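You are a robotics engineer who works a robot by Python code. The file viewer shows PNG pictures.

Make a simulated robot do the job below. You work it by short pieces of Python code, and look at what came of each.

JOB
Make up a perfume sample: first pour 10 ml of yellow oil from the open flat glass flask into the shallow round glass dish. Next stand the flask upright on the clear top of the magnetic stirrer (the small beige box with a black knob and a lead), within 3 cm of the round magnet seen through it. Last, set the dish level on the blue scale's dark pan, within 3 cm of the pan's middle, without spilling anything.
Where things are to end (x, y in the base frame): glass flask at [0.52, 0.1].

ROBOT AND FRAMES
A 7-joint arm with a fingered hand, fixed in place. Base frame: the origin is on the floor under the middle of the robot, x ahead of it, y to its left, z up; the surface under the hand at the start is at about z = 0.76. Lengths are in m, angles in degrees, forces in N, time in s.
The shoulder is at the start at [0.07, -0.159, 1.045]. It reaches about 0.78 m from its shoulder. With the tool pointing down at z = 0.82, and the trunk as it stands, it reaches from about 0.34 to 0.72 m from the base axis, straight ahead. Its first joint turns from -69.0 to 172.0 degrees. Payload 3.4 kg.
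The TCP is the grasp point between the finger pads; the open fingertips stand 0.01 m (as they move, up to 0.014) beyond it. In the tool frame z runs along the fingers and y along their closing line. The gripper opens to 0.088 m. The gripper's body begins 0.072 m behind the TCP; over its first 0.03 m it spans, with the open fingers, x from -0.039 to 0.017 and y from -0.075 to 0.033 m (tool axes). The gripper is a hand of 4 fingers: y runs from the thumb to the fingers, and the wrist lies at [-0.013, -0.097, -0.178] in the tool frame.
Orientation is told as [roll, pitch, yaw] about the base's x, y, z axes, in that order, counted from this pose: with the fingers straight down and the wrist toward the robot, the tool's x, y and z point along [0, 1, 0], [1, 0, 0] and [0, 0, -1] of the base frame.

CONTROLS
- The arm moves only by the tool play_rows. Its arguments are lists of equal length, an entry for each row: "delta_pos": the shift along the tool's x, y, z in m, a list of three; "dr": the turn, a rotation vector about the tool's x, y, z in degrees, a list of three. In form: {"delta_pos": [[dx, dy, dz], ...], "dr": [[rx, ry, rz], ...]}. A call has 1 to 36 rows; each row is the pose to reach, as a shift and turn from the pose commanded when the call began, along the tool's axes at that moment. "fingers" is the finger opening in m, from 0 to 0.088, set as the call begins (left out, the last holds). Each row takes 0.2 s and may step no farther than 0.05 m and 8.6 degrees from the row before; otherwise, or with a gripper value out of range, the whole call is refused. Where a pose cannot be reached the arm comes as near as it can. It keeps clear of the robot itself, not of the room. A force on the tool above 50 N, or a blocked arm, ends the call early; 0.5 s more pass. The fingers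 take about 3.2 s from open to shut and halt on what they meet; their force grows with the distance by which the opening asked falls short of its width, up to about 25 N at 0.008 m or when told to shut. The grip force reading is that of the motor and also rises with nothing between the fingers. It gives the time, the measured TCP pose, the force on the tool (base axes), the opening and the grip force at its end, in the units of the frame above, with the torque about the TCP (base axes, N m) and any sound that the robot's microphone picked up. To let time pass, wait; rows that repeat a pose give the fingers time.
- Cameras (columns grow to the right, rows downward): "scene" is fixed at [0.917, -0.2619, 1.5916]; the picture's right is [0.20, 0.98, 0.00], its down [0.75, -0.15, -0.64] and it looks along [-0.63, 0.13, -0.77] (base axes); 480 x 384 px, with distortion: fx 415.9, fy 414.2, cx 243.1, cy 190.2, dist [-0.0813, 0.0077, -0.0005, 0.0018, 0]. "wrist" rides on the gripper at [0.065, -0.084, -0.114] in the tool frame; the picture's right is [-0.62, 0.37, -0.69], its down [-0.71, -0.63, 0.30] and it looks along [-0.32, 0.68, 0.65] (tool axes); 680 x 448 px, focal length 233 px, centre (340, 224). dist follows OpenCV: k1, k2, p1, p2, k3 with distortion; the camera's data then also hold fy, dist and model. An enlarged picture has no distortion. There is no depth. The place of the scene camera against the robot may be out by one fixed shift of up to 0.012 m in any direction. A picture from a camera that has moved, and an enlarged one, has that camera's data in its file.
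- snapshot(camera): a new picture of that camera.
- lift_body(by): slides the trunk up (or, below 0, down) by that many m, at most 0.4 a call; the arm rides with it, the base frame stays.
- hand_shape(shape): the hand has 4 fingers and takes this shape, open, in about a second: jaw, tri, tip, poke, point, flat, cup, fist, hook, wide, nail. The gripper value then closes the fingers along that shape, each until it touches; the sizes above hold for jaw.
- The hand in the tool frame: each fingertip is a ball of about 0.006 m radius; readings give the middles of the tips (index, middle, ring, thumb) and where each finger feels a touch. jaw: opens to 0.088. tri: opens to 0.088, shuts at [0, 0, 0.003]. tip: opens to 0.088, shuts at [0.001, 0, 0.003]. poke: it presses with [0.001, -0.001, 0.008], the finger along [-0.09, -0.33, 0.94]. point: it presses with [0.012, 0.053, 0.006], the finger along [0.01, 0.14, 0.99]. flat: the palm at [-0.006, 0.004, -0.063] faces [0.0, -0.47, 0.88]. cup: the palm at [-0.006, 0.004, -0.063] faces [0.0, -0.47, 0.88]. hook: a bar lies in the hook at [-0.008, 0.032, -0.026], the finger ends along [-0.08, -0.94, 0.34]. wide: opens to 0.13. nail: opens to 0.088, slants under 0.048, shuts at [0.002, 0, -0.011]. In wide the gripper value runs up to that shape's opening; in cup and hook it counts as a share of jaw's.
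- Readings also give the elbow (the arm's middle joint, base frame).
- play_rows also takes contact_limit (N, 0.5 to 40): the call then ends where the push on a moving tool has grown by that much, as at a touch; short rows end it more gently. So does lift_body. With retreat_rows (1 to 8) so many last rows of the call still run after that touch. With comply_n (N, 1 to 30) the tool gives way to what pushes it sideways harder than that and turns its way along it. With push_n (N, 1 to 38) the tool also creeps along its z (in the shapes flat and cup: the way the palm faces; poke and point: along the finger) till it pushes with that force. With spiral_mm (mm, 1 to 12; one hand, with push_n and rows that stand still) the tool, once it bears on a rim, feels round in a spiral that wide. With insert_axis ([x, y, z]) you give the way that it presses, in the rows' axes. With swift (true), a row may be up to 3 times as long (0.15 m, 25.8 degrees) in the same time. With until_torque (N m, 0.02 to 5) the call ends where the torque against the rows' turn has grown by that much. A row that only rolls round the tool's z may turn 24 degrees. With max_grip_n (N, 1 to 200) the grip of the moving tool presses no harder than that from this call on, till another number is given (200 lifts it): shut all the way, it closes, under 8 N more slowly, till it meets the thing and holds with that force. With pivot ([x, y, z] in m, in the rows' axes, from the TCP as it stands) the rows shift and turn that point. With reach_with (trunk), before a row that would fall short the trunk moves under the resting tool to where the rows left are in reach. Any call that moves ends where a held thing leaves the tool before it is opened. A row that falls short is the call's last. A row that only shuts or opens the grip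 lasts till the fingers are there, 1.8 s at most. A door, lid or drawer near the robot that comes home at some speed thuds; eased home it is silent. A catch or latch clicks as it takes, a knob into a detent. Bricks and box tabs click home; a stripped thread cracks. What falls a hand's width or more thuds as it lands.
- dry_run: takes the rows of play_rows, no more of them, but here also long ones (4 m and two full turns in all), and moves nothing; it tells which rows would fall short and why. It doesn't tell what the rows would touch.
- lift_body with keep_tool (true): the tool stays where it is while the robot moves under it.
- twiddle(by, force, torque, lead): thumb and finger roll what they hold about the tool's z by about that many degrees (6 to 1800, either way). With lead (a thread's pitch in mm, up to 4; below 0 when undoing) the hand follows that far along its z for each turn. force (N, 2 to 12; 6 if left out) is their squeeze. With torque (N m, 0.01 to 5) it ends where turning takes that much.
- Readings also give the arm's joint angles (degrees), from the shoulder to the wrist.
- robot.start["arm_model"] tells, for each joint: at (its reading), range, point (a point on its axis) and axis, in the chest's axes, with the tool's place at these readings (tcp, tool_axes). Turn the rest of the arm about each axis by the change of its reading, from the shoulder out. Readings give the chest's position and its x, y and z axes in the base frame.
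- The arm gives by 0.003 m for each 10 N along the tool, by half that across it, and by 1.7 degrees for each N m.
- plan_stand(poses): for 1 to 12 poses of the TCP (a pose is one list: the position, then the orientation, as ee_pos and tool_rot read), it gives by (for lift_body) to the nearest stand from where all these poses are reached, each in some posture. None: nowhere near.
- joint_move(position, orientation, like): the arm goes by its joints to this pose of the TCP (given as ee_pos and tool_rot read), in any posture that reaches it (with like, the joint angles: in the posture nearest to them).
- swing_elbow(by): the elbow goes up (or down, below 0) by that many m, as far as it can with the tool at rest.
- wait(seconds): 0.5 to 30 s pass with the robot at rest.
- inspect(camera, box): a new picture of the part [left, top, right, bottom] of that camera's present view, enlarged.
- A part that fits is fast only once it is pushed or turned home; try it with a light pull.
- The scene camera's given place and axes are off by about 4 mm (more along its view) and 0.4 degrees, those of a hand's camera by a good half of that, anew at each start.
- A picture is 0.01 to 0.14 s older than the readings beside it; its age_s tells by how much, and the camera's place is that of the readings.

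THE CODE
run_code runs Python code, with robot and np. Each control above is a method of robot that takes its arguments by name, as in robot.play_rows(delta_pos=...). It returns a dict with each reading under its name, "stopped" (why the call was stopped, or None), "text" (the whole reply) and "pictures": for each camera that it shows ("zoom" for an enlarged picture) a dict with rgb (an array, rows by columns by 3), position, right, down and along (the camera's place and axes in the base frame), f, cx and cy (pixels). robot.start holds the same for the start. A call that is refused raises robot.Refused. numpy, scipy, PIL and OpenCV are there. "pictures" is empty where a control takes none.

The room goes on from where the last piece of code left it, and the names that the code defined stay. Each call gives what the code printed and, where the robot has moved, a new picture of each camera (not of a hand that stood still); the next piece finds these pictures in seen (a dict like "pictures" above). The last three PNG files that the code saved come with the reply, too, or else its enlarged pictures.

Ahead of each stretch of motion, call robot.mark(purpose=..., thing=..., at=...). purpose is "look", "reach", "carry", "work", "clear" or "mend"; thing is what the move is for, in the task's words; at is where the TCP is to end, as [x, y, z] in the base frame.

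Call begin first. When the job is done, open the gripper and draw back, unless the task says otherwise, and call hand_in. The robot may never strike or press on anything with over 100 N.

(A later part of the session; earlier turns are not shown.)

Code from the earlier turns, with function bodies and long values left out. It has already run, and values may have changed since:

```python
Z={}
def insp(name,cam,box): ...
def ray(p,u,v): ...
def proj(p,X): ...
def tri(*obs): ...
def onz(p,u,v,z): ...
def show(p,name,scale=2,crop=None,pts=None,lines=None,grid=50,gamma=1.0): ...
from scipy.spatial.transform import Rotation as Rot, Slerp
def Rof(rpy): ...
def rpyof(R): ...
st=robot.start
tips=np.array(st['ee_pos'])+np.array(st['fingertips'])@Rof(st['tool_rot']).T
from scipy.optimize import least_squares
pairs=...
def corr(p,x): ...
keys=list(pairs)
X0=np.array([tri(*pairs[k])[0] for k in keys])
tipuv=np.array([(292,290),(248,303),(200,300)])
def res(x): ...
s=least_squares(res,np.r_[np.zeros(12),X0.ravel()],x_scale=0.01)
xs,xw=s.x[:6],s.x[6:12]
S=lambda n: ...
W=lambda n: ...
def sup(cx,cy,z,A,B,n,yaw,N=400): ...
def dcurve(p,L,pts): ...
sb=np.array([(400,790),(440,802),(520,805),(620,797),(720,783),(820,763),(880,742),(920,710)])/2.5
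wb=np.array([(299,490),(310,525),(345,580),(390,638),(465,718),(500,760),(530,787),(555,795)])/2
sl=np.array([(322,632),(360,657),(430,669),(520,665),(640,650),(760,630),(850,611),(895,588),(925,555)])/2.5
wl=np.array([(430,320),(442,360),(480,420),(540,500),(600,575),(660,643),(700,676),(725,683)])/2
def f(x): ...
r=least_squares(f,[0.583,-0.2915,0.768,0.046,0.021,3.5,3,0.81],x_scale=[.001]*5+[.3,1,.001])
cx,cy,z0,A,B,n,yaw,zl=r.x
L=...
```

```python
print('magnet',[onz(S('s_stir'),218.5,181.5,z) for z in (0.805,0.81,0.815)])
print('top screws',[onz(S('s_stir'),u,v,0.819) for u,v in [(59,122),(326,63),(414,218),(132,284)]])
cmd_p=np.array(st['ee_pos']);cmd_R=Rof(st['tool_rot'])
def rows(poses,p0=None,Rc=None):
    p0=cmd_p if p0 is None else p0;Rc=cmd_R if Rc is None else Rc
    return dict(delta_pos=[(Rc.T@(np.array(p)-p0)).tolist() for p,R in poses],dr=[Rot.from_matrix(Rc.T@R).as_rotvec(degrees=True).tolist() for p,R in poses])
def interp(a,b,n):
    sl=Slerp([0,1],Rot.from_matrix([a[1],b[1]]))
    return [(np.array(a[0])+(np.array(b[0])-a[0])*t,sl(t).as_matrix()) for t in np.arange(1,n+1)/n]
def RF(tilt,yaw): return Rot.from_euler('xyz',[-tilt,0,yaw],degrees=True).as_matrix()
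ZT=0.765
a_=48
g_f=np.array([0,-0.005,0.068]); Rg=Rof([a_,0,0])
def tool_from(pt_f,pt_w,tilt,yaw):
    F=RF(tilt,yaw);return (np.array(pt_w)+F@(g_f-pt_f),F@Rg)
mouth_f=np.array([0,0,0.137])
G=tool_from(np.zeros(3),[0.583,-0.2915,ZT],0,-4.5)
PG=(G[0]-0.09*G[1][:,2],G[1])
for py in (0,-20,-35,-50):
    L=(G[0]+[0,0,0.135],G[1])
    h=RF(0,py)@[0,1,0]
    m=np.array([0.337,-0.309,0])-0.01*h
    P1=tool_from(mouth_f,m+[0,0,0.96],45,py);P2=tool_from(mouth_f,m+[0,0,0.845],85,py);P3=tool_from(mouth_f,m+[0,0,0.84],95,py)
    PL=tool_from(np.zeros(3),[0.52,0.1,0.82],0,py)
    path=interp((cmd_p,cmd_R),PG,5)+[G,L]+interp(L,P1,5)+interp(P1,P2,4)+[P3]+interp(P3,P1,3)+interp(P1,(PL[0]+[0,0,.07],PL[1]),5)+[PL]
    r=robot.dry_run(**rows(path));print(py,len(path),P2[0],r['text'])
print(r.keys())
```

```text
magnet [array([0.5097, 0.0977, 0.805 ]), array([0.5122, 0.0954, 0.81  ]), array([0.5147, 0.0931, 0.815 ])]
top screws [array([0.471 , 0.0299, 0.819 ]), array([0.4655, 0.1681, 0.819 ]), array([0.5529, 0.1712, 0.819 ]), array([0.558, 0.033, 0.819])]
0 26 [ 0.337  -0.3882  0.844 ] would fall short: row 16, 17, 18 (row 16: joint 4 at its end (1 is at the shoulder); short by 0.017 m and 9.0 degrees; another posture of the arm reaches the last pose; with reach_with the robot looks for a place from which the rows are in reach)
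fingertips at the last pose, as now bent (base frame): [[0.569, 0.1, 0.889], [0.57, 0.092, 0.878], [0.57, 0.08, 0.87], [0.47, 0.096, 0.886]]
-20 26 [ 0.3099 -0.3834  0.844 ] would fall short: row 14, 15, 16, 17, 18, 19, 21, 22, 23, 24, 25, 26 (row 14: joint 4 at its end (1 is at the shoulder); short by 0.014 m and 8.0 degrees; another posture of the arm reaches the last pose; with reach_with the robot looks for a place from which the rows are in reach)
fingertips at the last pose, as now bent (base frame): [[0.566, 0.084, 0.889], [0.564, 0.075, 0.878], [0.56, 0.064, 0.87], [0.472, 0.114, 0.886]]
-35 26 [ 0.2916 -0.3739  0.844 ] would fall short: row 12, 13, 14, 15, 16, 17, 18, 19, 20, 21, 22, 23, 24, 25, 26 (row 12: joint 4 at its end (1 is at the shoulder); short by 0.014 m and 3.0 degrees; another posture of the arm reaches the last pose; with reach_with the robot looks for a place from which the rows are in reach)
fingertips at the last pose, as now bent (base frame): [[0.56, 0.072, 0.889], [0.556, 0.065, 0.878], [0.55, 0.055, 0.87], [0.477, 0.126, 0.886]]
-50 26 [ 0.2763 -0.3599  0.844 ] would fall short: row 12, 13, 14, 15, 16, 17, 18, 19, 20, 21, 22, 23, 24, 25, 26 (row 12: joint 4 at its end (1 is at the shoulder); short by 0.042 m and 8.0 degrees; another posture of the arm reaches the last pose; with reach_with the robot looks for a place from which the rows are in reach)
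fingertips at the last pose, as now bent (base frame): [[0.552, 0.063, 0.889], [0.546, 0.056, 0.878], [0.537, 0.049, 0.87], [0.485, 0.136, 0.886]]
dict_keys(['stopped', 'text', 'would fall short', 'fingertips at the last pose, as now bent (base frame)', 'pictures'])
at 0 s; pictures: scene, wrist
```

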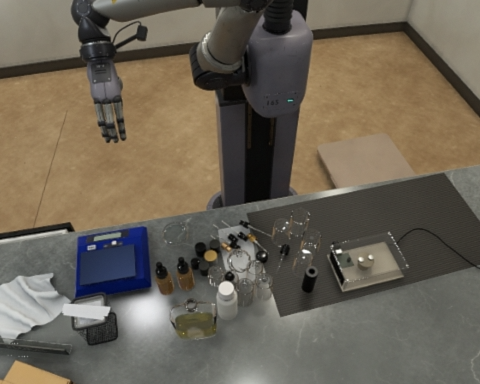

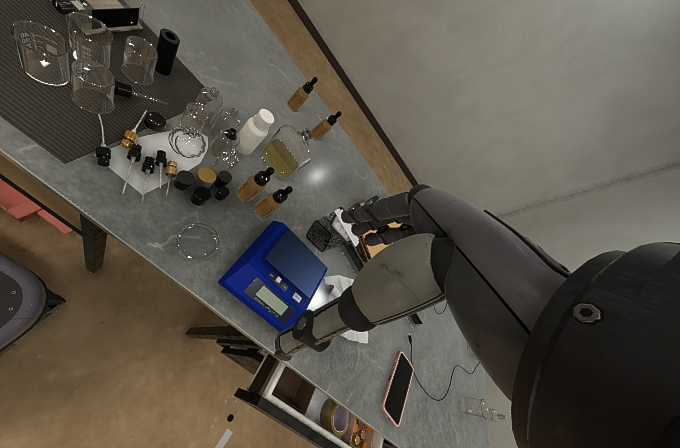

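```python
am=st['arm_model'];q0=np.array(am['at']);lim=np.array(am['range'])
def fk(q,chest=np.array([0,0,1.0446])):
    R=np.eye(3);t=np.zeros(3);pts=[]
    for i in range(7):
        P=np.array(am['point'][i]);ax=np.array(am['axis'][i]);ax/=np.linalg.norm(ax)
        pts.append(R@P+t+chest)
        Ri=Rot.from_rotvec(ax*np.radians(q[i]-q0[i])).as_matrix()
        t=t+R@(P-Ri@P);R=R@Ri
    return R@np.array(am['tcp'])+t+chest,R@np.array(am['tool_axes']).T,np.array(pts)
def ik(pose,q,chest):
    def f(x):
        p,R,_=fk(x,chest)
        return np.r_[(p-pose[0])*1000,Rot.from_matrix(R.T@pose[1]).as_rotvec(degrees=True)*3,(x-q)*0.02]
    r=least_squares(f,np.clip(q,lim[:,0]+.1,lim[:,1]-.1),bounds=(lim[:,0],lim[:,1]))
    return r.x,np.linalg.norm(r.fun[:6])
UP=0.14
for py in (0,-20,-35,-50):
    L=(G[0]+[0,0,UP],G[1])
    h=RF(0,py)@[0,1,0]
    m=np.array([0.337,-0.309,0])-0.01*h
    P1=tool_from(mouth_f,m+[0,0,0.96],45,py);P2=tool_from(mouth_f,m+[0,0,0.845],85,py);P3=tool_from(mouth_f,m+[0,0,0.835],98,py)
    PL=tool_from(np.zeros(3),[0.52,0.1,0.82],0,py)
    path=interp((cmd_p,cmd_R),PG,5)+[G]+[(p-[0,0,UP],R) for p,R in interp(L,P1,5)+interp(P1,P2,4)+[P3]+interp(P3,P1,3)+interp(P1,(PL[0]+[0,0,.07],PL[1]),5)+[PL]]
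    r=robot.dry_run(**rows(path));print(py,len(path),r['would fall short'])
    if py in(-35,0):
        q=q0
        for i,ps in enumerate(path):
            q,e=ik(ps,q,np.array([0,0,1.0446]));pts=fk(q)[2]
            print(i+1,q.round(0),round(e,1),pts[3]+[0,0,UP*(i>5)],pts[5]+[0,0,UP*(i>5)])
```

```text
Traceback (most recent call last):
  File "code10", line 25, in <module>
    r=robot.dry_run(**rows(path));print(py,len(path),r['would fall short'])
                                                     ~^^^^^^^^^^^^^^^^^^^^
KeyError: 'would fall short'
at 0 s; pictures: scene, wrist
```

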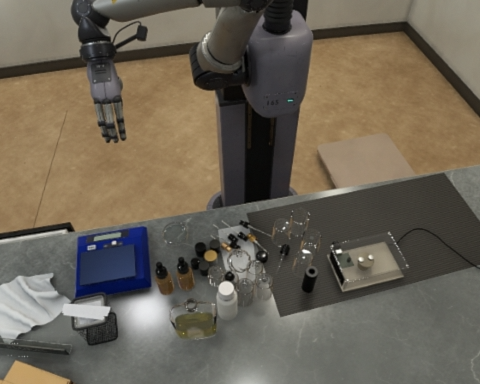

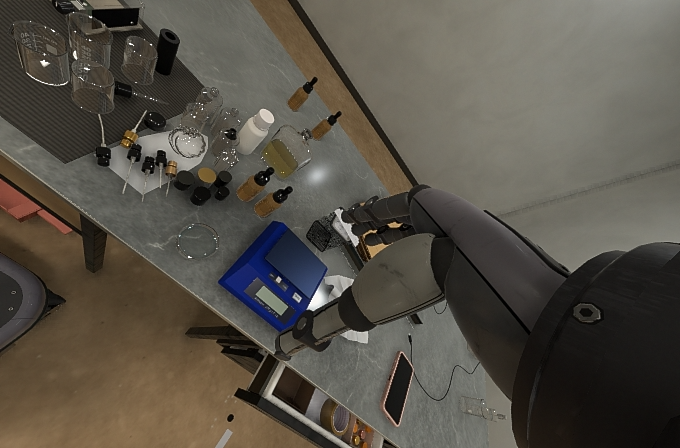

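```python
for py in (0,-20,-35,-50):
    L=(G[0]+[0,0,UP],G[1])
    h=RF(0,py)@[0,1,0]
    m=np.array([0.337,-0.309,0])-0.01*h
    P1=tool_from(mouth_f,m+[0,0,0.96],45,py);P2=tool_from(mouth_f,m+[0,0,0.845],85,py);P3=tool_from(mouth_f,m+[0,0,0.835],98,py)
    PL=tool_from(np.zeros(3),[0.52,0.1,0.82],0,py)
    path=interp((cmd_p,cmd_R),PG,5)+[G]+[(p-[0,0,UP],R) for p,R in interp(L,P1,5)+interp(P1,P2,4)+[P3]+interp(P3,P1,3)+interp(P1,(PL[0]+[0,0,.07],PL[1]),5)+[PL]]
    r=robot.dry_run(**rows(path));print(py,len(path),r['text'].split('\n')[0])
    if py in(-35,0):
        q=q0
        for i,ps in enumerate(path):
            q,e=ik(ps,q,np.array([0,0,1.0446]));pts=fk(q)[2]
            print(i+1,q.round(0),round(e,1),pts[3]+[0,0,UP*(i>5)],pts[5]+[0,0,UP*(i>5)])
```

```text
0 25 every row is in reach
1 [ 147.  -12.  -82.  118. -106.   86.   84.] 0.0 [ 0.2267 -0.1246  1.2762] [ 0.2294 -0.4115  1.2137]
2 [141.  -5. -73. 110. -99.  85.  92.] 0.0 [ 0.2539 -0.1593  1.2578] [ 0.2899 -0.4363  1.167 ]
3 [134.   3. -63.  98. -92.  84. 100.] 0.0 [ 0.2788 -0.1975  1.2291] [ 0.35  -0.459  1.116]
4 [125.  12. -55.  82. -87.  83. 110.] 0.0 [ 0.3002 -0.2368  1.1858] [ 0.4099 -0.4791  1.0612]
5 [111.  21. -46.  59. -82.  82. 124.] 0.0 [ 0.314  -0.2758  1.1197] [ 0.4697 -0.4957  1.0029]
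6 [109.  13. -39.  71. -76.  76. 114.] 0.0 [ 0.3313 -0.237   1.1121] [ 0.475  -0.4291  0.9426]
7 [114.   9. -44.  86. -76.  75. 100.] 0.0 [ 0.3286 -0.2211  1.2754] [ 0.4284 -0.4268  1.0912]
8 [116.   6. -48.  98. -74.  74.  87.] 0.0 [ 0.3265 -0.2067  1.2892] [ 0.3817 -0.4215  1.0967]
9 [117.   3. -51. 109. -71.  73.  74.] 0.0 [ 0.3261 -0.1953  1.2949] [ 0.3348 -0.4138  1.0989]
10 [116.   2. -54. 119. -66.  74.  59.] 0.0 [ 0.328  -0.1885  1.2925] [ 0.2876 -0.4042  1.0973]
11 [113.   2. -57. 127. -60.  75.  45.] 0.0 [ 0.3323 -0.1888  1.2814] [ 0.2401 -0.3932  1.0917]
12 [110.  -3. -53. 131. -47.  72.  36.] 0.0 [ 0.3401 -0.1639  1.263 ] [ 0.2401 -0.3664  1.0752]
13 [104.  -9. -50. 133. -31.  70.  29.] 0.0 [ 0.3455 -0.1366  1.2371] [ 0.2401 -0.3398  1.0532]
14 [ 98. -14. -46. 133. -15.  67.  22.] 0.0 [ 0.3459 -0.1076  1.2055] [ 0.2401 -0.3144  1.0259]
15 [ 91. -20. -43. 131.   2.  64.  15.] 0.0 [ 0.3397 -0.0793  1.171 ] [ 0.2401 -0.2912  0.9937]
16 [ 92. -23. -36. 131.  22.  61.  -4.] 0.0 [ 0.3346 -0.0636  1.172 ] [ 0.2401 -0.2585  0.9736]
17 [105. -12. -40. 135.  -8.  64.   9.] 0.0 [ 0.3435 -0.1161  1.2353] [ 0.2401 -0.297   1.0284]
18 [114.  -3. -47. 134. -38.  65.  24.] 0.0 [ 0.3338 -0.1653  1.2821] [ 0.2401 -0.3436  1.0683]
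19 [118.   5. -54. 127. -62.  71.  42.] 0.0 [ 0.322  -0.2039  1.3008] [ 0.2401 -0.3932  1.0917]
20 [125.  -5. -43. 133. -60.  66.  52.] 0.0 [ 0.3126 -0.1512  1.327 ] [ 0.2767 -0.3274  1.0948]
21 [131. -13. -29. 133. -55.  61.  62.] 0.0 [ 0.2961 -0.1101  1.3453] [ 0.3133 -0.2603  1.0936]
22 [134. -17. -15. 129. -49.  56.  72.] 0.0 [ 0.2828 -0.0828  1.3529] [ 0.3499 -0.1914  1.0884]
23 [134. -20.  -3. 120. -43.  50.  80.] 0.0 [ 0.2797 -0.0643  1.3475] [ 0.3865 -0.12    1.0797]
24 [130. -22.   5. 106. -37.  45.  86.] 0.0 [ 0.2863 -0.0483  1.3275] [ 0.4231 -0.0456  1.0677]
25 [116. -23.   2.  99. -32.  48.  79.] 0.0 [ 0.3141 -0.0473  1.2704] [ 0.4231 -0.0456  0.9977]
-20 25 every row is in reach
-35 25 would fall short: row 15, 20, 21, 22, 23, 24 (row 15: the arm would meet the robot's body; short by 0.013 m and 7.0 degrees; another posture of the arm reaches the last pose; with reach_with the robot looks for a place from which the rows are in reach)
1 [ 147.  -12.  -82.  118. -106.   86.   84.] 0.0 [ 0.2267 -0.1246  1.2762] [ 0.2294 -0.4115  1.2137]
2 [141.  -5. -73. 110. -99.  85.  92.] 0.0 [ 0.2539 -0.1593  1.2578] [ 0.2899 -0.4363  1.167 ]
3 [134.   3. -63.  98. -92.  84. 100.] 0.0 [ 0.2788 -0.1975  1.2291] [ 0.35  -0.459  1.116]
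4 [125.  12. -55.  82. -87.  83. 110.] 0.0 [ 0.3002 -0.2368  1.1858] [ 0.4099 -0.4791  1.0612]
5 [111.  21. -46.  59. -82.  82. 124.] 0.0 [ 0.314  -0.2758  1.1197] [ 0.4697 -0.4957  1.0029]
6 [109.  13. -39.  71. -76.  76. 114.] 0.0 [ 0.3313 -0.237   1.1121] [ 0.475  -0.4291  0.9426]
7 [116.   6. -44.  92. -72.  72. 102.] 0.0 [ 0.3275 -0.2074  1.2866] [ 0.4133 -0.4124  1.0946]
8 [119.   0. -48. 109. -67.  68.  92.] 0.0 [ 0.3241 -0.1806  1.3032] [ 0.3559 -0.3922  1.1021]
9 [119.  -5. -51. 123. -59.  66.  83.] 0.0 [ 0.3239 -0.157   1.3059] [ 0.3029 -0.3696  1.1044]
10 [117.  -9. -52. 134. -48.  65.  74.] 0.0 [ 0.3281 -0.1382  1.295 ] [ 0.2542 -0.346   1.1011]
11 [111. -11. -53. 143. -35.  67.  65.] 0.0 [ 0.3362 -0.1267  1.2702] [ 0.2093 -0.3224  1.0917]
12 [107. -19. -49. 143. -25.  58.  63.] 0.0 [ 0.3358 -0.0879  1.2448] [ 0.2247 -0.3004  1.0752]
13 [105. -23. -43. 141. -13.  47.  55.] 0.0 [ 0.3313 -0.0663  1.2343] [ 0.24   -0.2787  1.0532]
14 [105. -23. -36. 137.   6.  37.  35.] 0.0 [ 0.3307 -0.0636  1.2325] [ 0.2545 -0.2579  1.0259]
15 [103. -23. -30. 132.  31.  32.  11.] 0.0 [ 0.332  -0.0615  1.2187] [ 0.2679 -0.2389  0.9937]
16 [103. -23. -24. 127.  65.  34. -27.] 0.0 [ 0.3309 -0.0589  1.2203] [ 0.2866 -0.2121  0.9736]
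17 [120.  -3. -21. 137.  35.  43. -12.] 0.0 [ 0.3261 -0.1538  1.3011] [ 0.2645 -0.2436  1.0284]
18 [136.  16. -29. 142.   9.  44.  -6.] 0.0 [ 0.274  -0.2455  1.3575] [ 0.2378 -0.2818  1.0683]
19 [154.  31. -43. 143. -16.  38.   0.] 0.0 [ 0.1884 -0.3165  1.3846] [ 0.2094 -0.3224  1.0918]
20 [150.  27. -24. 144.  -5.  37.   6.] 15.1 [ 0.2146 -0.293   1.3847] [ 0.253  -0.2666  1.0947]
21 [143.  17.  -3. 144.   9.  43.  16.] 12.3 [ 0.2534 -0.2404  1.3815] [ 0.2805 -0.1878  1.0939]
22 [137.  10.  14. 140.  20.  51.  22.] 0.0 [ 0.2788 -0.1993  1.3687] [ 0.2941 -0.1127  1.0885]
23 [131.   2.  27. 129.  28.  54.  26.] 0.0 [ 0.2992 -0.1564  1.3479] [ 0.3248 -0.0395  1.0797]
24 [123.  -6.  34. 112.  32.  54.  27.] 0.0 [ 0.3138 -0.112   1.3175] [0.3571 0.0362 1.0677]
25 [110.  -9.  30. 105.  25.  58.  31.] 0.0 [ 0.3352 -0.0986  1.2576] [0.3571 0.0363 0.9977]
-50 25 would fall short: row 11, 12, 14, 19, 20, 21, 22, 23, 24 (row 11: joint 4 at its end (1 is at the shoulder); short by 0.031 m and 6.0 degrees; another posture of the arm reaches the last pose; with reach_with the robot looks for a place from which the rows are in reach)
at 0 s; pictures: scene, wrist
```

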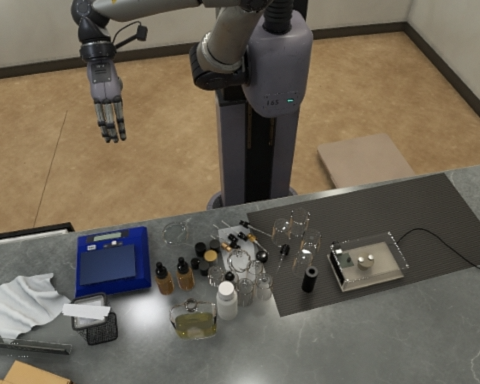

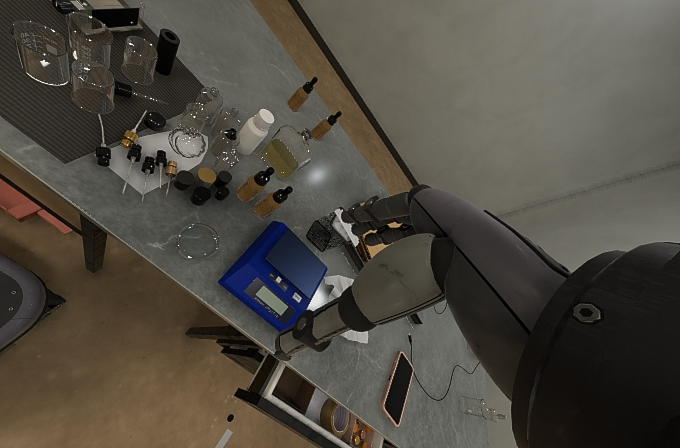

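```python
a_=50;Rg=Rof([a_,0,0])
G=tool_from(np.zeros(3),[0.583,-0.2915,ZT],0,-4.5)
PG=(G[0]-0.085*G[1][:,2],G[1])
def ease(n):
    t=np.arange(1,n+1)/n;return 0.5-0.5*np.cos(np.pi*t)
def bez(P,t):
    P=[np.array(p,float) for p in P]
    while len(P)>1: P=[a+(b-a)*t for a,b in zip(P[:-1],P[1:])]
    return P[0]
def curve(ctrl,R1,n,rfun=lambda t:t):
    sl=Slerp([0,1],Rot.from_matrix([cmd_R,R1]))
    return [(bez([cmd_p]+list(ctrl),t),sl(np.clip(rfun(t),0,1)).as_matrix()) for t in ease(n)]
def brief(r):
    print({k:v for k,v in r.items() if k not in('text','pictures','chest axes','shape','trunk travel left (down, up)')})
def play(poses,quiet=False,**kw):
    global cmd_p,cmd_R,last
    r=robot.play_rows(**rows(poses),**kw);last=r
    if r['stopped']: cmd_p=np.array(r['ee_pos']);cmd_R=Rof(r['tool_rot'])
    else: cmd_p=np.array(poses[-1][0]);cmd_R=poses[-1][1]
    if not quiet or r['stopped']: brief(r);print('cmd',cmd_p,rpyof(cmd_R))
    return r
path=curve([[0.45,-0.39,1.05],PG[0]-0.06*G[1][:,2],PG[0]],PG[1],15,lambda t:t*1.1)
print(robot.dry_run(**rows(path))['text'])
robot.mark(purpose='reach',thing='glass flask',at=G[0].tolist())
play(path,fingers=0.07)
Z['w1']=robot.snapshot(camera='wrist')['pictures']['wrist']
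print({k:v for k,v in Z['w1'].items() if k!='rgb'})
```

```text
every row is in reach
fingertips at the last pose, as now bent (base frame): [[0.627, -0.36, 0.89], [0.628, -0.368, 0.878], [0.627, -0.38, 0.87], [0.528, -0.356, 0.886]]
{'stopped': None, 'time_s': 4.2, 'ee_pos': [0.578, -0.3612, 0.8872], 'tool_rot': [49.6, 0.2, -4.4], 'ft_force': [1.3, -0.8, 0.9], 'moment': [0.02, 0.0, 0.03], 'grip_width': 0.0693, 'grip_force': 0.1, 'fingertips': [[0.0053, 0.0402, 0.0037], [-0.0089, 0.0405, 0.0029], [-0.023, 0.0412, 0.0004], [0.0008, -0.042, 0.0014]], 'joint angles': [110.7, 20.8, -44.8, 59.6, -81.2, 82.8, 123.6], 'elbow': [0.315, -0.2769, 1.1176], "joints allow a turn about the tool's z of": [40.0, -30.0], 'chest position': [0.0002, -0.0021, 1.045]}
cmd [ 0.5775 -0.3614  0.8876] [50.   0.  -4.5]
{'position': array([ 0.4919, -0.3988,  1.0107]), 'right': array([ 0.2946, -0.9553, -0.0264]), 'down': array([-0.648 , -0.1794, -0.7403]), 'along': array([ 0.7024,  0.2351, -0.6718]), 'f': 232.6, 'cx': 340.0, 'cy': 224.0, 'age_s': 0.038}
at 4 s; pictures: scene, wrist
```

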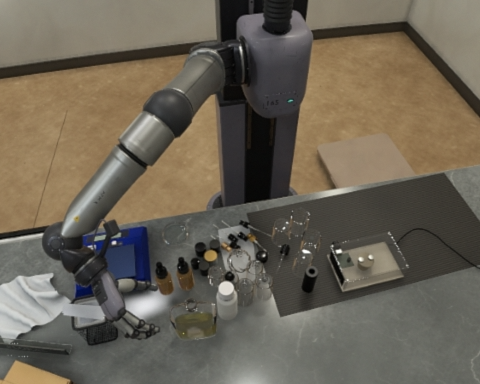

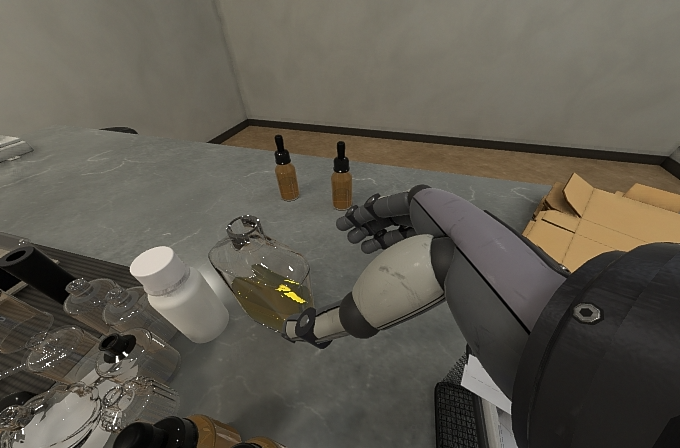

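```python
insp('w1_flask','wrist',[160,205,360,340]);
insp('w1_cap','wrist',[0,230,200,362]);
insp('s1','scene',[90,250,230,362]);
cx,cy,z0,A,B,n,yaw,zl=0.5831,-0.2915,0.7692,0.0421,0.0172,3.0,-4.53,0.8212
L=[sup(cx,cy,z,A,B,n,yaw) for z in (z0,zl,0.862)]+[sup(0.5828,-0.2915,0.9026,0.012,0.012,2,0,80),sup(0.5828,-0.2915,0.885,0.012,0.012,2,0,80)]
tips1=np.array(last['ee_pos'])+np.array(last['fingertips'])@Rof(last['tool_rot']).T
show(W('w1_flask'),'a',2,lines=L);show(W('w1_cap'),'b',2,pts=[[0.5515,-0.2222,0.8767],[0.534,-0.0412,0.8429]]);show(S('s1'),'c',2.5,pts=tips1)
```

```text
w1_flask {'position': array([ 0.4919, -0.3988,  1.0107]), 'right': array([ 0.2946, -0.9553, -0.0264]), 'down': array([-0.648 , -0.1794, -0.7403]), 'along': array([ 0.7024,  0.2351, -0.6718]), 'f': 771.9, 'cx': 605.5, 'cy': 63.1, 'age_s': 0.038, 'rgb': (448, 680, 3)}
w1_cap {'position': array([ 0.4919, -0.3988,  1.0107]), 'right': array([ 0.2946, -0.9553, -0.0264]), 'down': array([-0.648 , -0.1794, -0.7403]), 'along': array([ 0.7024,  0.2351, -0.6718]), 'f': 789.5, 'cx': 1153.9, 'cy': -20.4, 'age_s': 0.038, 'rgb': (448, 680, 3)}
s1 {'position': array([ 0.917 , -0.2619,  1.5916]), 'right': array([0.201 , 0.9796, 0.    ]), 'down': array([ 0.7539, -0.1547, -0.6385]), 'along': array([-0.6255,  0.1283, -0.7696]), 'f': 1362.1, 'cx': 519.7, 'cy': -197.3, 'age_s': 0.087, 'rgb': (384, 480, 3)}
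at 4 s; pictures: a.png, b.png, c.png
```

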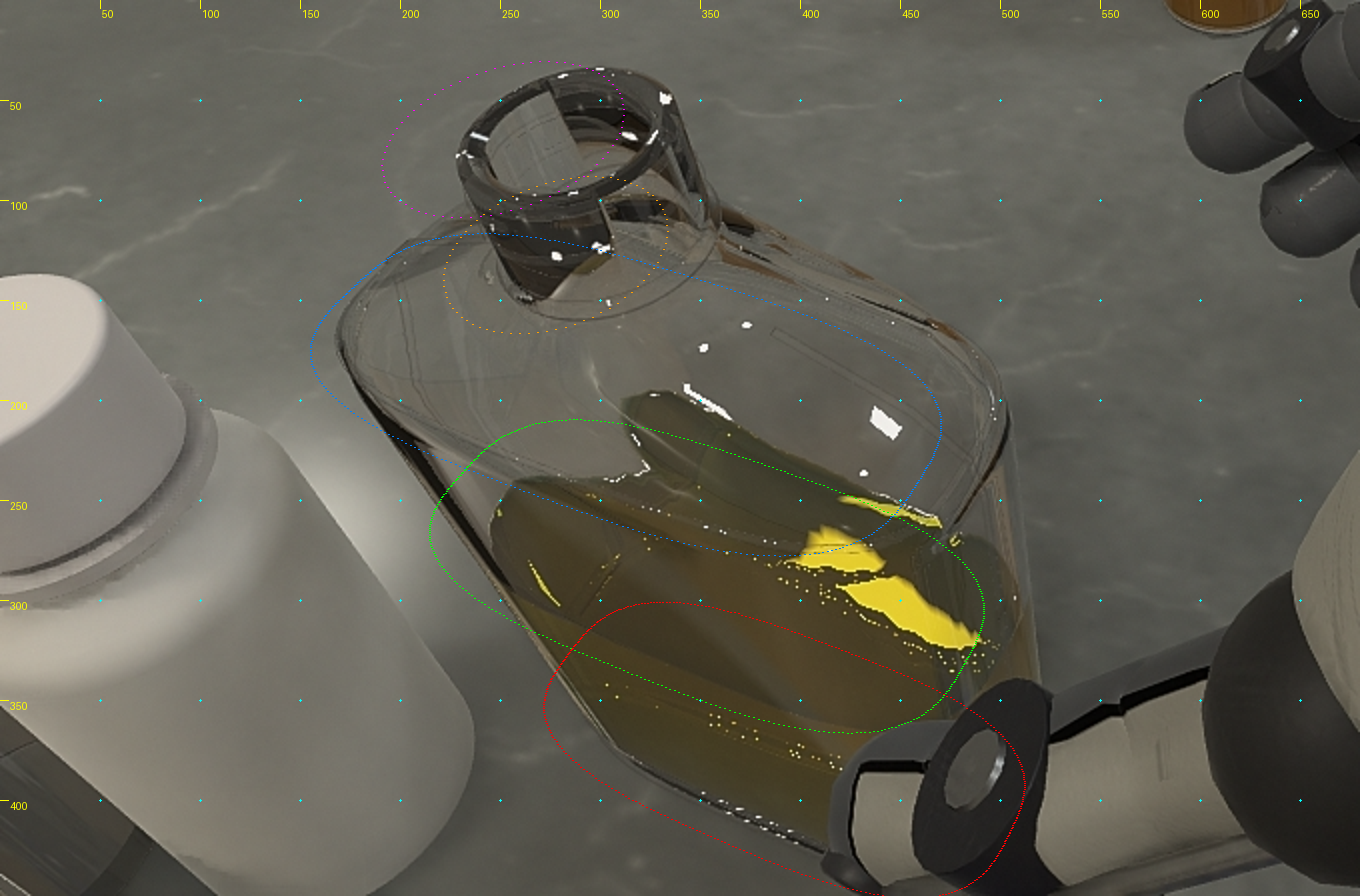

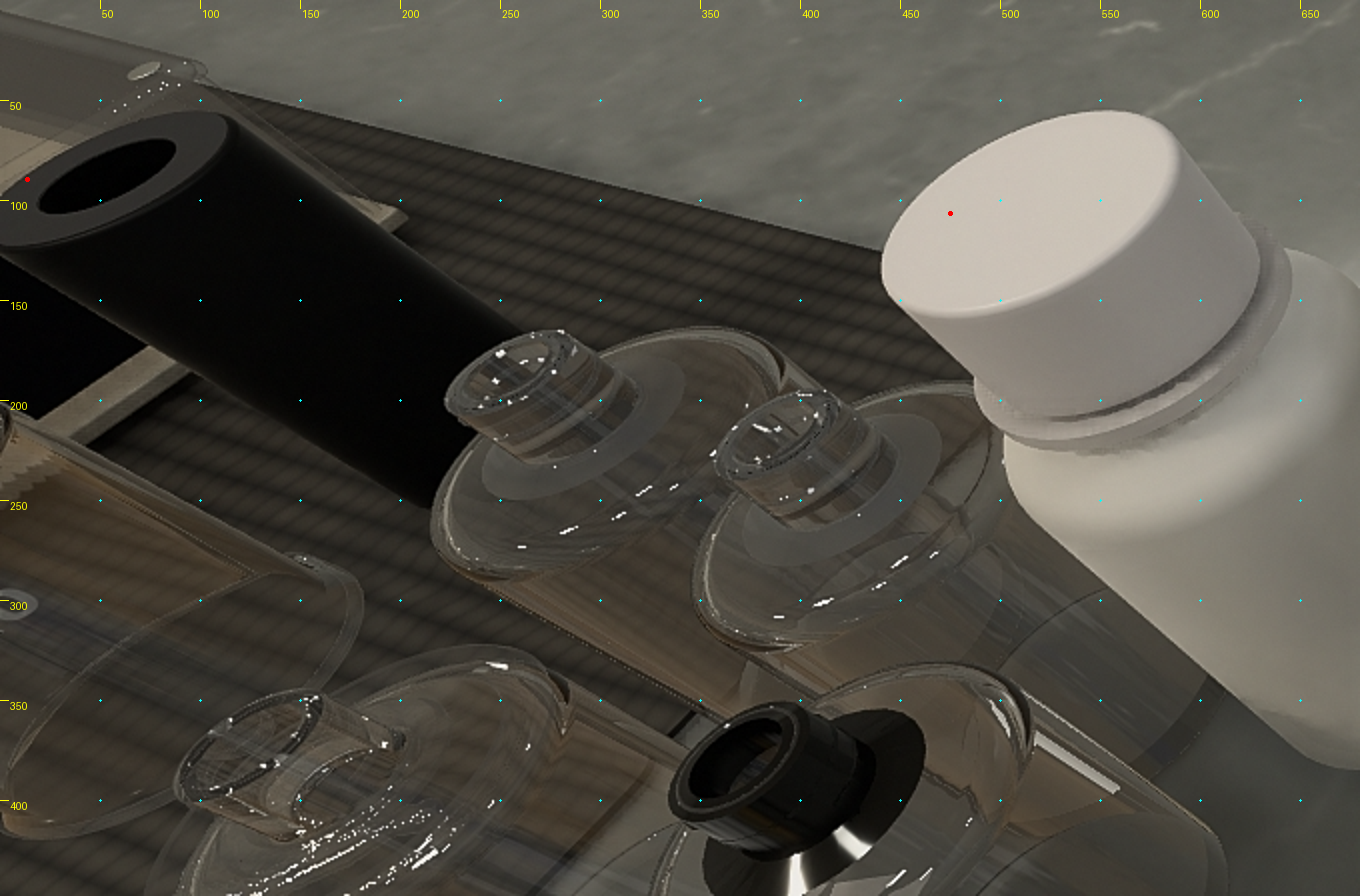

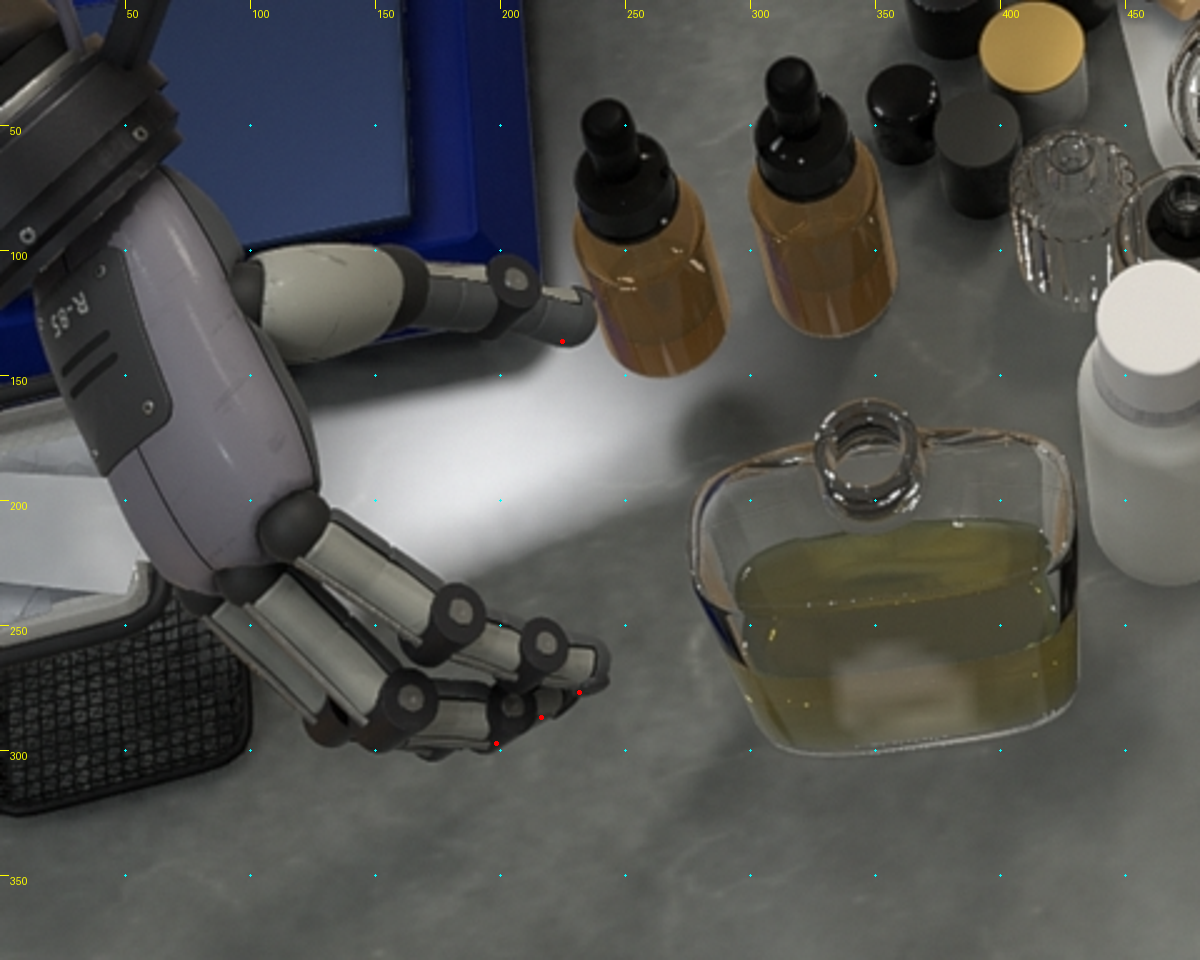

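```python
obs={k:list(v) for k,v in pairs.items()}
obs['mouth'].append(('w1_flask',284,67));obs['cap'].append(('w1_cap',516,104));obs['tube'].append(('w1_cap',54,88))
obs['sc'].append(('w1_cap',203,106));obs['screw4']=[('s_stir',132,284),('w1_cap',72,35)]
known=[('s_hand',tips[i],tipuv[i],6) for i in range(3)]+[('s1',tips1[0],(232,268),3),('s1',tips1[3],(226,127),3)]
def C(n): return corr(n,xs if n[0]=='s' else xw)
def BA():
    global xs,xw,PT
    keys=list(obs);X0=np.array([tri(*obs[k])[0] for k in keys])
    def res(x):
        xs,xw,X=x[:6],x[6:12],x[12:].reshape(-1,3)
        cs={}
        def c(n):
            if n not in cs: cs[n]=corr(n,xs if n[0]=='s' else xw)
            return cs[n]
        r=[xs[:3]/0.007,xs[3:]/np.radians(0.35),xw[:3]/0.0018,xw[3:]/np.radians(0.2)]
        for k,P in zip(keys,X):
            for o in obs[k]: r.append((proj(c(o[0]),P)-o[1:])/1.5)
        for n_,P,uv,sg in known: r.append((proj(c(n_),P)-uv)/sg)
        return np.concatenate(r)
    s=least_squares(res,np.r_[np.zeros(12),X0.ravel()],x_scale=0.01)
    xs,xw=s.x[:6],s.x[6:12];cov=np.linalg.inv(s.jac.T@s.jac);sd=np.sqrt(np.diag(cov))[12:].reshape(-1,3)
    print(xs[:3],np.degrees(xs[3:]),xw[:3],np.degrees(xw[3:]),s.cost)
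    PT=dict(zip(keys,s.x[12:].reshape(-1,3)))
    for (k,P),d in zip(PT.items(),sd): print(k,P,d,[np.round(proj(C(o[0]),P)-o[1:],1).tolist() for o in obs[k]])
BA()
w1b=np.array([(615,748),(650,772),(700,797),(760,826),(820,851)])/2
w1l=np.array([(530,605),(600,640),(680,672),(760,703),(830,727)])/2
def f(x):
    cx,cy,z0,A,B,n,yaw,zl,A0=x
    b=sup(cx,cy,z0,A0,B-(A-A0)*0.5,n,yaw);l=sup(cx,cy,zl,A,B,n,yaw)
    return np.r_[dcurve(C('s_flask2'),b,sb),dcurve(C('w_flask2'),b,wb),dcurve(C('w1_flask'),b,w1b),
      dcurve(C('s_flask2'),l,sl),dcurve(C('w_flask2'),l,wl),dcurve(C('w1_flask'),l,w1l)]
r=least_squares(f,[*PT['mouth'][:2],0.764,0.043,0.018,3.2,-4,0.817,0.04],x_scale=[.001]*5+[.3,1,.001,.001])
print(r.x,r.cost);cx,cy,z0,A,B,n,yaw,zl,A0=r.x;mx,my,mz=PT['mouth']
L=[sup(cx,cy,z,A,B,n,yaw) for z in (z0,zl,mz-0.04)]+[sup(mx,my,mz,0.0115,0.0115,2,0,80),sup(mx,my,mz-.018,0.012,0.012,2,0,80),sup(mx,my,mz,0.0088,0.0088,2,0,80)]
show(C('w1_flask'),'a',2,lines=L)
```

```text
[-0.0031 -0.0071 -0.0149] [0.1159 0.2791 0.2912] [-0.0014  0.0023 -0.0009] [-0.1519  0.112  -0.0614] 13.079122768035797
mouth [ 0.5861 -0.2921  0.8973] [0.0011 0.0009 0.001 ] [[0.2, 0.2], [0.6, -0.1], [-0.2, 0.4]]
cap [ 0.5547 -0.2216  0.8705] [0.0011 0.0011 0.0011] [[-1.0, 1.0], [-0.5, -0.2], [-0.4, -0.1]]
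dish [ 0.3362 -0.3092  0.7726] [0.0012 0.0011 0.0016] [[1.1, -0.2], [0.5, 0.5]]
p1 [ 0.3738 -0.4028  0.8083] [0.0013 0.0011 0.0016] [[-1.6, -0.0], [-1.2, -1.1]]
p2 [ 0.4566 -0.4031  0.8082] [0.0013 0.0011 0.0015] [[0.7, 0.0], [0.6, 0.6]]
p3 [ 0.4565 -0.5234  0.8096] [0.0013 0.0012 0.0017] [[-1.3, -0.3], [-1.4, -1.2]]
p4 [ 0.3749 -0.5226  0.8088] [0.0013 0.0012 0.0018] [[1.3, 0.4], [1.3, 1.0]]
tare [ 0.3618 -0.4995  0.8066] [0.0012 0.0012 0.0018] [[0.2, 0.0], [0.1, 0.1]]
sw [ 0.362  -0.448   0.8089] [0.0012 0.0012 0.0017] [[0.2, 0.0], [0.2, 0.2]]
drop [ 0.4732 -0.2995  0.8677] [0.0014 0.001  0.0015] [[-0.5, 0.1], [-0.1, -0.1]]
tube [ 0.5369 -0.038   0.8363] [0.0014 0.0013 0.0013] [[0.3, -1.1], [-0.3, 0.4], [0.1, -0.5]]
pin [0.5442 0.0327 0.7795] [0.0016 0.0015 0.0017] [[-0.6, 0.5], [-0.2, -0.3]]
sc [0.5665 0.0336 0.7665] [0.0015 0.0016 0.0016] [[-0.0, 1.4], [0.5, -0.3], [-0.9, 0.8]]
screw [0.4736 0.0352 0.8116] [0.0016 0.0014 0.0016] [[0.4, -0.3], [0.1, 0.2]]
screw4 [0.5617 0.0381 0.8121] [0.0015 0.0017 0.0015] [[0.3, -1.5], [0.7, -0.1]]
[ 0.586  -0.2922  0.7613  0.0429  0.019   3.4297 -5.1413  0.8167  0.0397] 26.228824083305156
at 4 s; pictures: a.png
```

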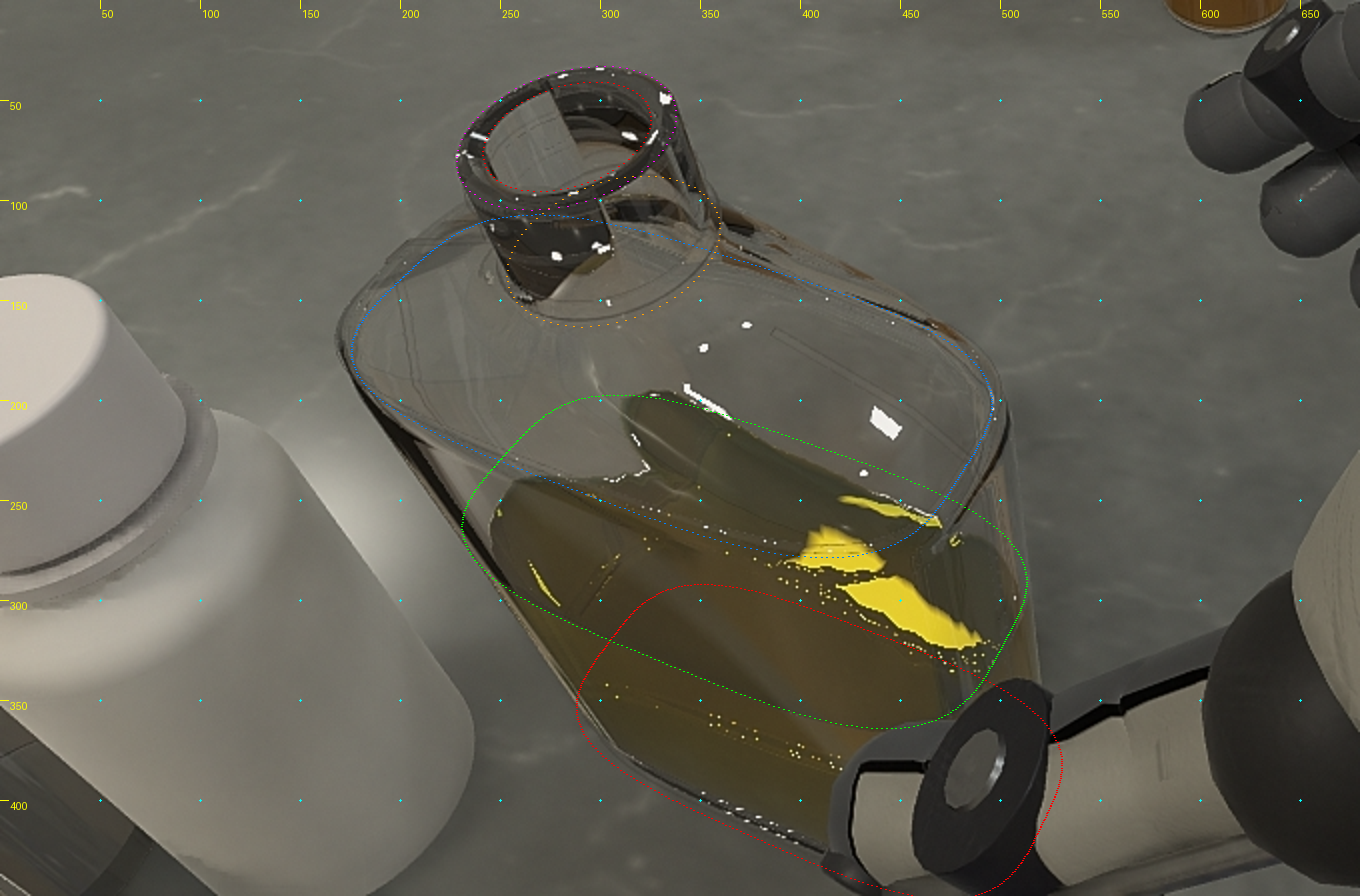

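```python
ZT=0.759;mouth_f=np.array([0,0,0.138]);g_f=np.array([0,-0.004,0.068])
G=tool_from(np.zeros(3),[0.586,-0.2922,ZT],0,-5);print(G[0])
robot.mark(purpose='reach',thing='glass flask',at=G[0].tolist())
play(curve([G[0]-0.045*G[1][:,2],G[0]],G[1],8),fingers=0.06)
insp('w2_flask','wrist',[180,70,460,330]);
r0=last
if not last['stopped'] and np.linalg.norm(last['ft_force'])<4:
    play([G]*6,fingers=0.0,max_grip_n=20)
    insp('w3_flask','wrist',[180,70,460,330]);
    insp('s3','scene',[130,260,250,356]);
```

```text
[ 0.5857 -0.2962  0.827 ]
{'stopped': None, 'time_s': 6.2, 'ee_pos': [0.5863, -0.2943, 0.826], 'tool_rot': [49.9, 0.2, -4.9], 'ft_force': [1.5, 0.8, -0.4], 'moment': [-0.02, 0.0, -0.01], 'grip_width': 0.0602, 'grip_force': 0.1, 'fingertips': [[0.0053, 0.036, 0.0047], [-0.0097, 0.0358, 0.0037], [-0.0229, 0.0353, 0.0002], [0.0005, -0.0364, 0.0016]], 'joint angles': [107.8, 13.4, -38.1, 70.1, -74.9, 75.9, 114.6], 'elbow': [0.3307, -0.2407, 1.1042], "joints allow a turn about the tool's z of": [40.0, -50.0], 'chest position': [0.0003, -0.002, 1.045]}
cmd [ 0.5857 -0.2962  0.827 ] [50.  0. -5.]
w2_flask {'position': array([ 0.4997, -0.3331,  0.9491]), 'right': array([ 0.2865, -0.9576, -0.0278]), 'down': array([-0.6505, -0.1731, -0.7395]), 'along': array([ 0.7034,  0.23  , -0.6726]), 'f': 400.8, 'cx': 374.5, 'cy': 265.4, 'age_s': 0.049, 'rgb': (448, 680, 3)}
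{'stopped': None, 'time_s': 9.0, 'ee_pos': [0.5865, -0.2945, 0.8262], 'tool_rot': [49.9, 0.2, -4.9], 'ft_force': [0.6, -1.0, 1.3], 'mean force': [0.59, -0.23, -0.06], 'moment': [-0.02, -0.05, 0.01], 'grip_width': 0.029, 'grip_force': 20.3, 'fingertips': [[0.0045, 0.0202, 0.0033], [-0.0101, 0.0219, 0.003], [-0.0231, 0.0204, 0.001], [-0.0003, -0.0232, 0.0015]], 'touch': [[0.0041, 0.0183, 0.0027], [-0.0107, 0.018, 0.0035], [-0.0231, 0.0178, 0.0001], [-0.0009, -0.019, 0.0019]], 'joint angles': [107.8, 13.4, -38.1, 70.1, -74.9, 75.9, 114.5], 'elbow': [0.3307, -0.2407, 1.1042], "joints allow a turn about the tool's z of": [40.0, -50.0], 'chest position': [0.0004, -0.0021, 1.045]}
cmd [ 0.5857 -0.2962  0.827 ] [50.  0. -5.]
w3_flask {'position': array([ 0.4999, -0.3332,  0.9492]), 'right': array([ 0.2865, -0.9577, -0.0273]), 'down': array([-0.6499, -0.1733, -0.74  ]), 'along': array([ 0.704 ,  0.2298, -0.6721]), 'f': 400.8, 'cx': 374.5, 'cy': 265.4, 'age_s': 0.051, 'rgb': (448, 680, 3)}
s3 {'position': array([ 0.917 , -0.2619,  1.5916]), 'right': array([0.201 , 0.9796, 0.    ]), 'down': array([ 0.7539, -0.1547, -0.6385]), 'along': array([-0.6255,  0.1283, -0.7696]), 'f': 1600.0, 'cx': 449.3, 'cy': -270.4, 'age_s': 0.099, 'rgb': (384, 480, 3)}
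at 9 s; pictures: scene, wrist, w2_flask.png, w3_flask.png, s3.png
```

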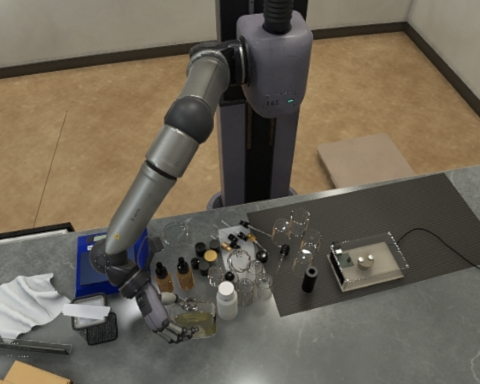

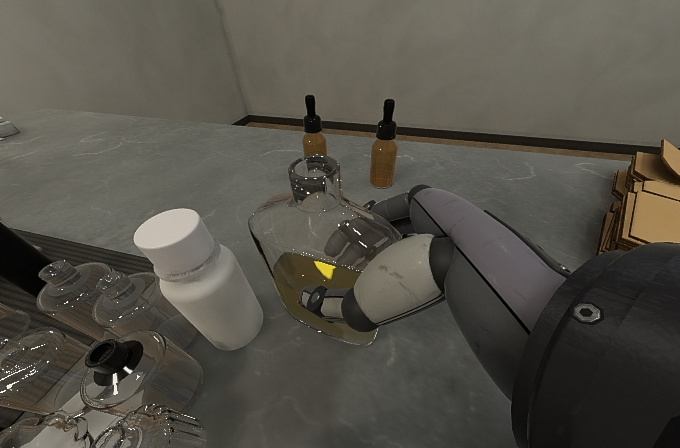

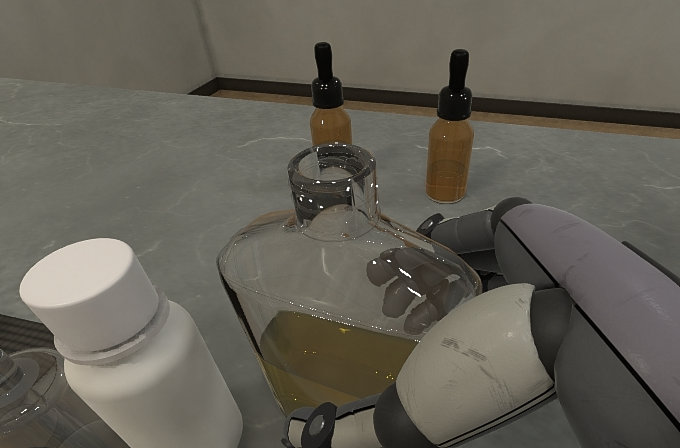

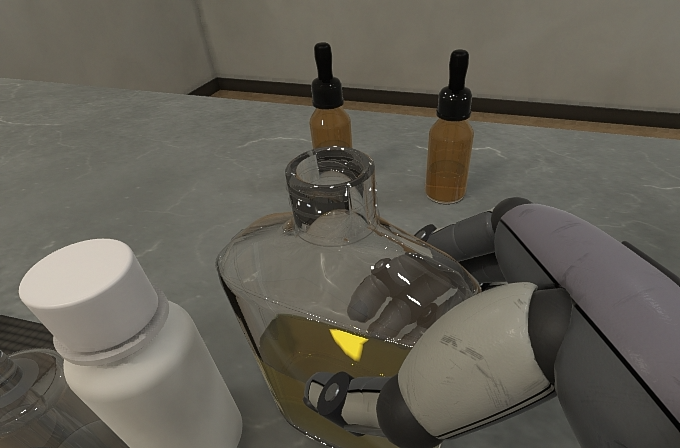

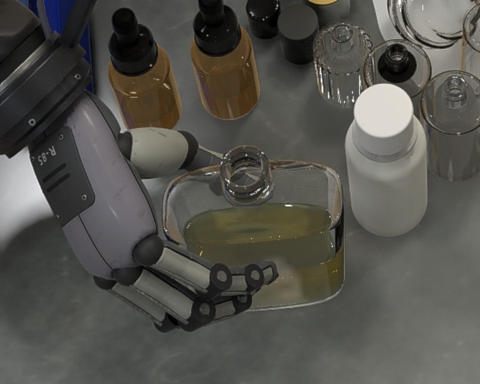

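```python
grasp_meas=(np.array(last['ee_pos']),Rof(last['tool_rot']))
insp('w3b','wrist',[220,140,420,350]);
robot.mark(purpose='carry',thing='glass flask',at=[0.31,-0.385,0.90])
r=robot.lift_body(by=0.16);last=r;brief(r)
cmd_p=cmd_p+[0,0,0.16]
insp('w4b','wrist',[220,140,420,350]);
insp('s4','scene',[120,215,240,311]);
```

```text
w3b {'position': array([ 0.4999, -0.3332,  0.9492]), 'right': array([ 0.2865, -0.9577, -0.0273]), 'down': array([-0.6499, -0.1733, -0.74  ]), 'along': array([ 0.704 ,  0.2298, -0.6721]), 'f': 496.3, 'cx': 382.7, 'cy': 179.2, 'age_s': 0.051, 'rgb': (448, 680, 3)}
{'stopped': None, 'time_s': 11.6, 'ee_pos': [0.587, -0.296, 0.9861], 'tool_rot': [49.9, 0.2, -4.9], 'ft_force': [0.1, -0.9, -1.9], 'moment': [-0.03, 0.0, 0.0], 'grip_width': 0.0288, 'grip_force': 19.8, 'fingertips': [[0.0045, 0.0202, 0.0033], [-0.009, 0.0211, 0.0027], [-0.0231, 0.0204, 0.001], [-0.0003, -0.0232, 0.0015]], 'touch': [[0.0035, 0.0178, 0.0026], [-0.0088, 0.0179, 0.0028], [-0.023, 0.0172, 0.0004], [0.0004, -0.0193, 0.0021]], 'joint angles': [108.0, 13.6, -37.8, 70.1, -75.4, 75.6, 114.5], 'elbow': [0.3341, -0.2441, 1.2644], 'chest position': [0.0016, -0.0022, 1.204]}
w4b {'position': array([ 0.4991, -0.335 ,  1.1093]), 'right': array([ 0.2861, -0.9577, -0.0293]), 'down': array([-0.6491, -0.1712, -0.7411]), 'along': array([ 0.7048,  0.2311, -0.6707]), 'f': 496.3, 'cx': 382.7, 'cy': 179.2, 'age_s': 0.056, 'rgb': (448, 680, 3)}
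s4 {'position': array([ 0.917 , -0.2619,  1.5916]), 'right': array([0.201 , 0.9796, 0.    ]), 'down': array([ 0.7539, -0.1547, -0.6385]), 'along': array([-0.6255,  0.1283, -0.7696]), 'f': 1623.8, 'cx': 490.5, 'cy': -97.4, 'age_s': 0.071, 'rgb': (384, 480, 3)}
at 12 s; pictures: scene, wrist, w3b.png, w4b.png, s4.png
```

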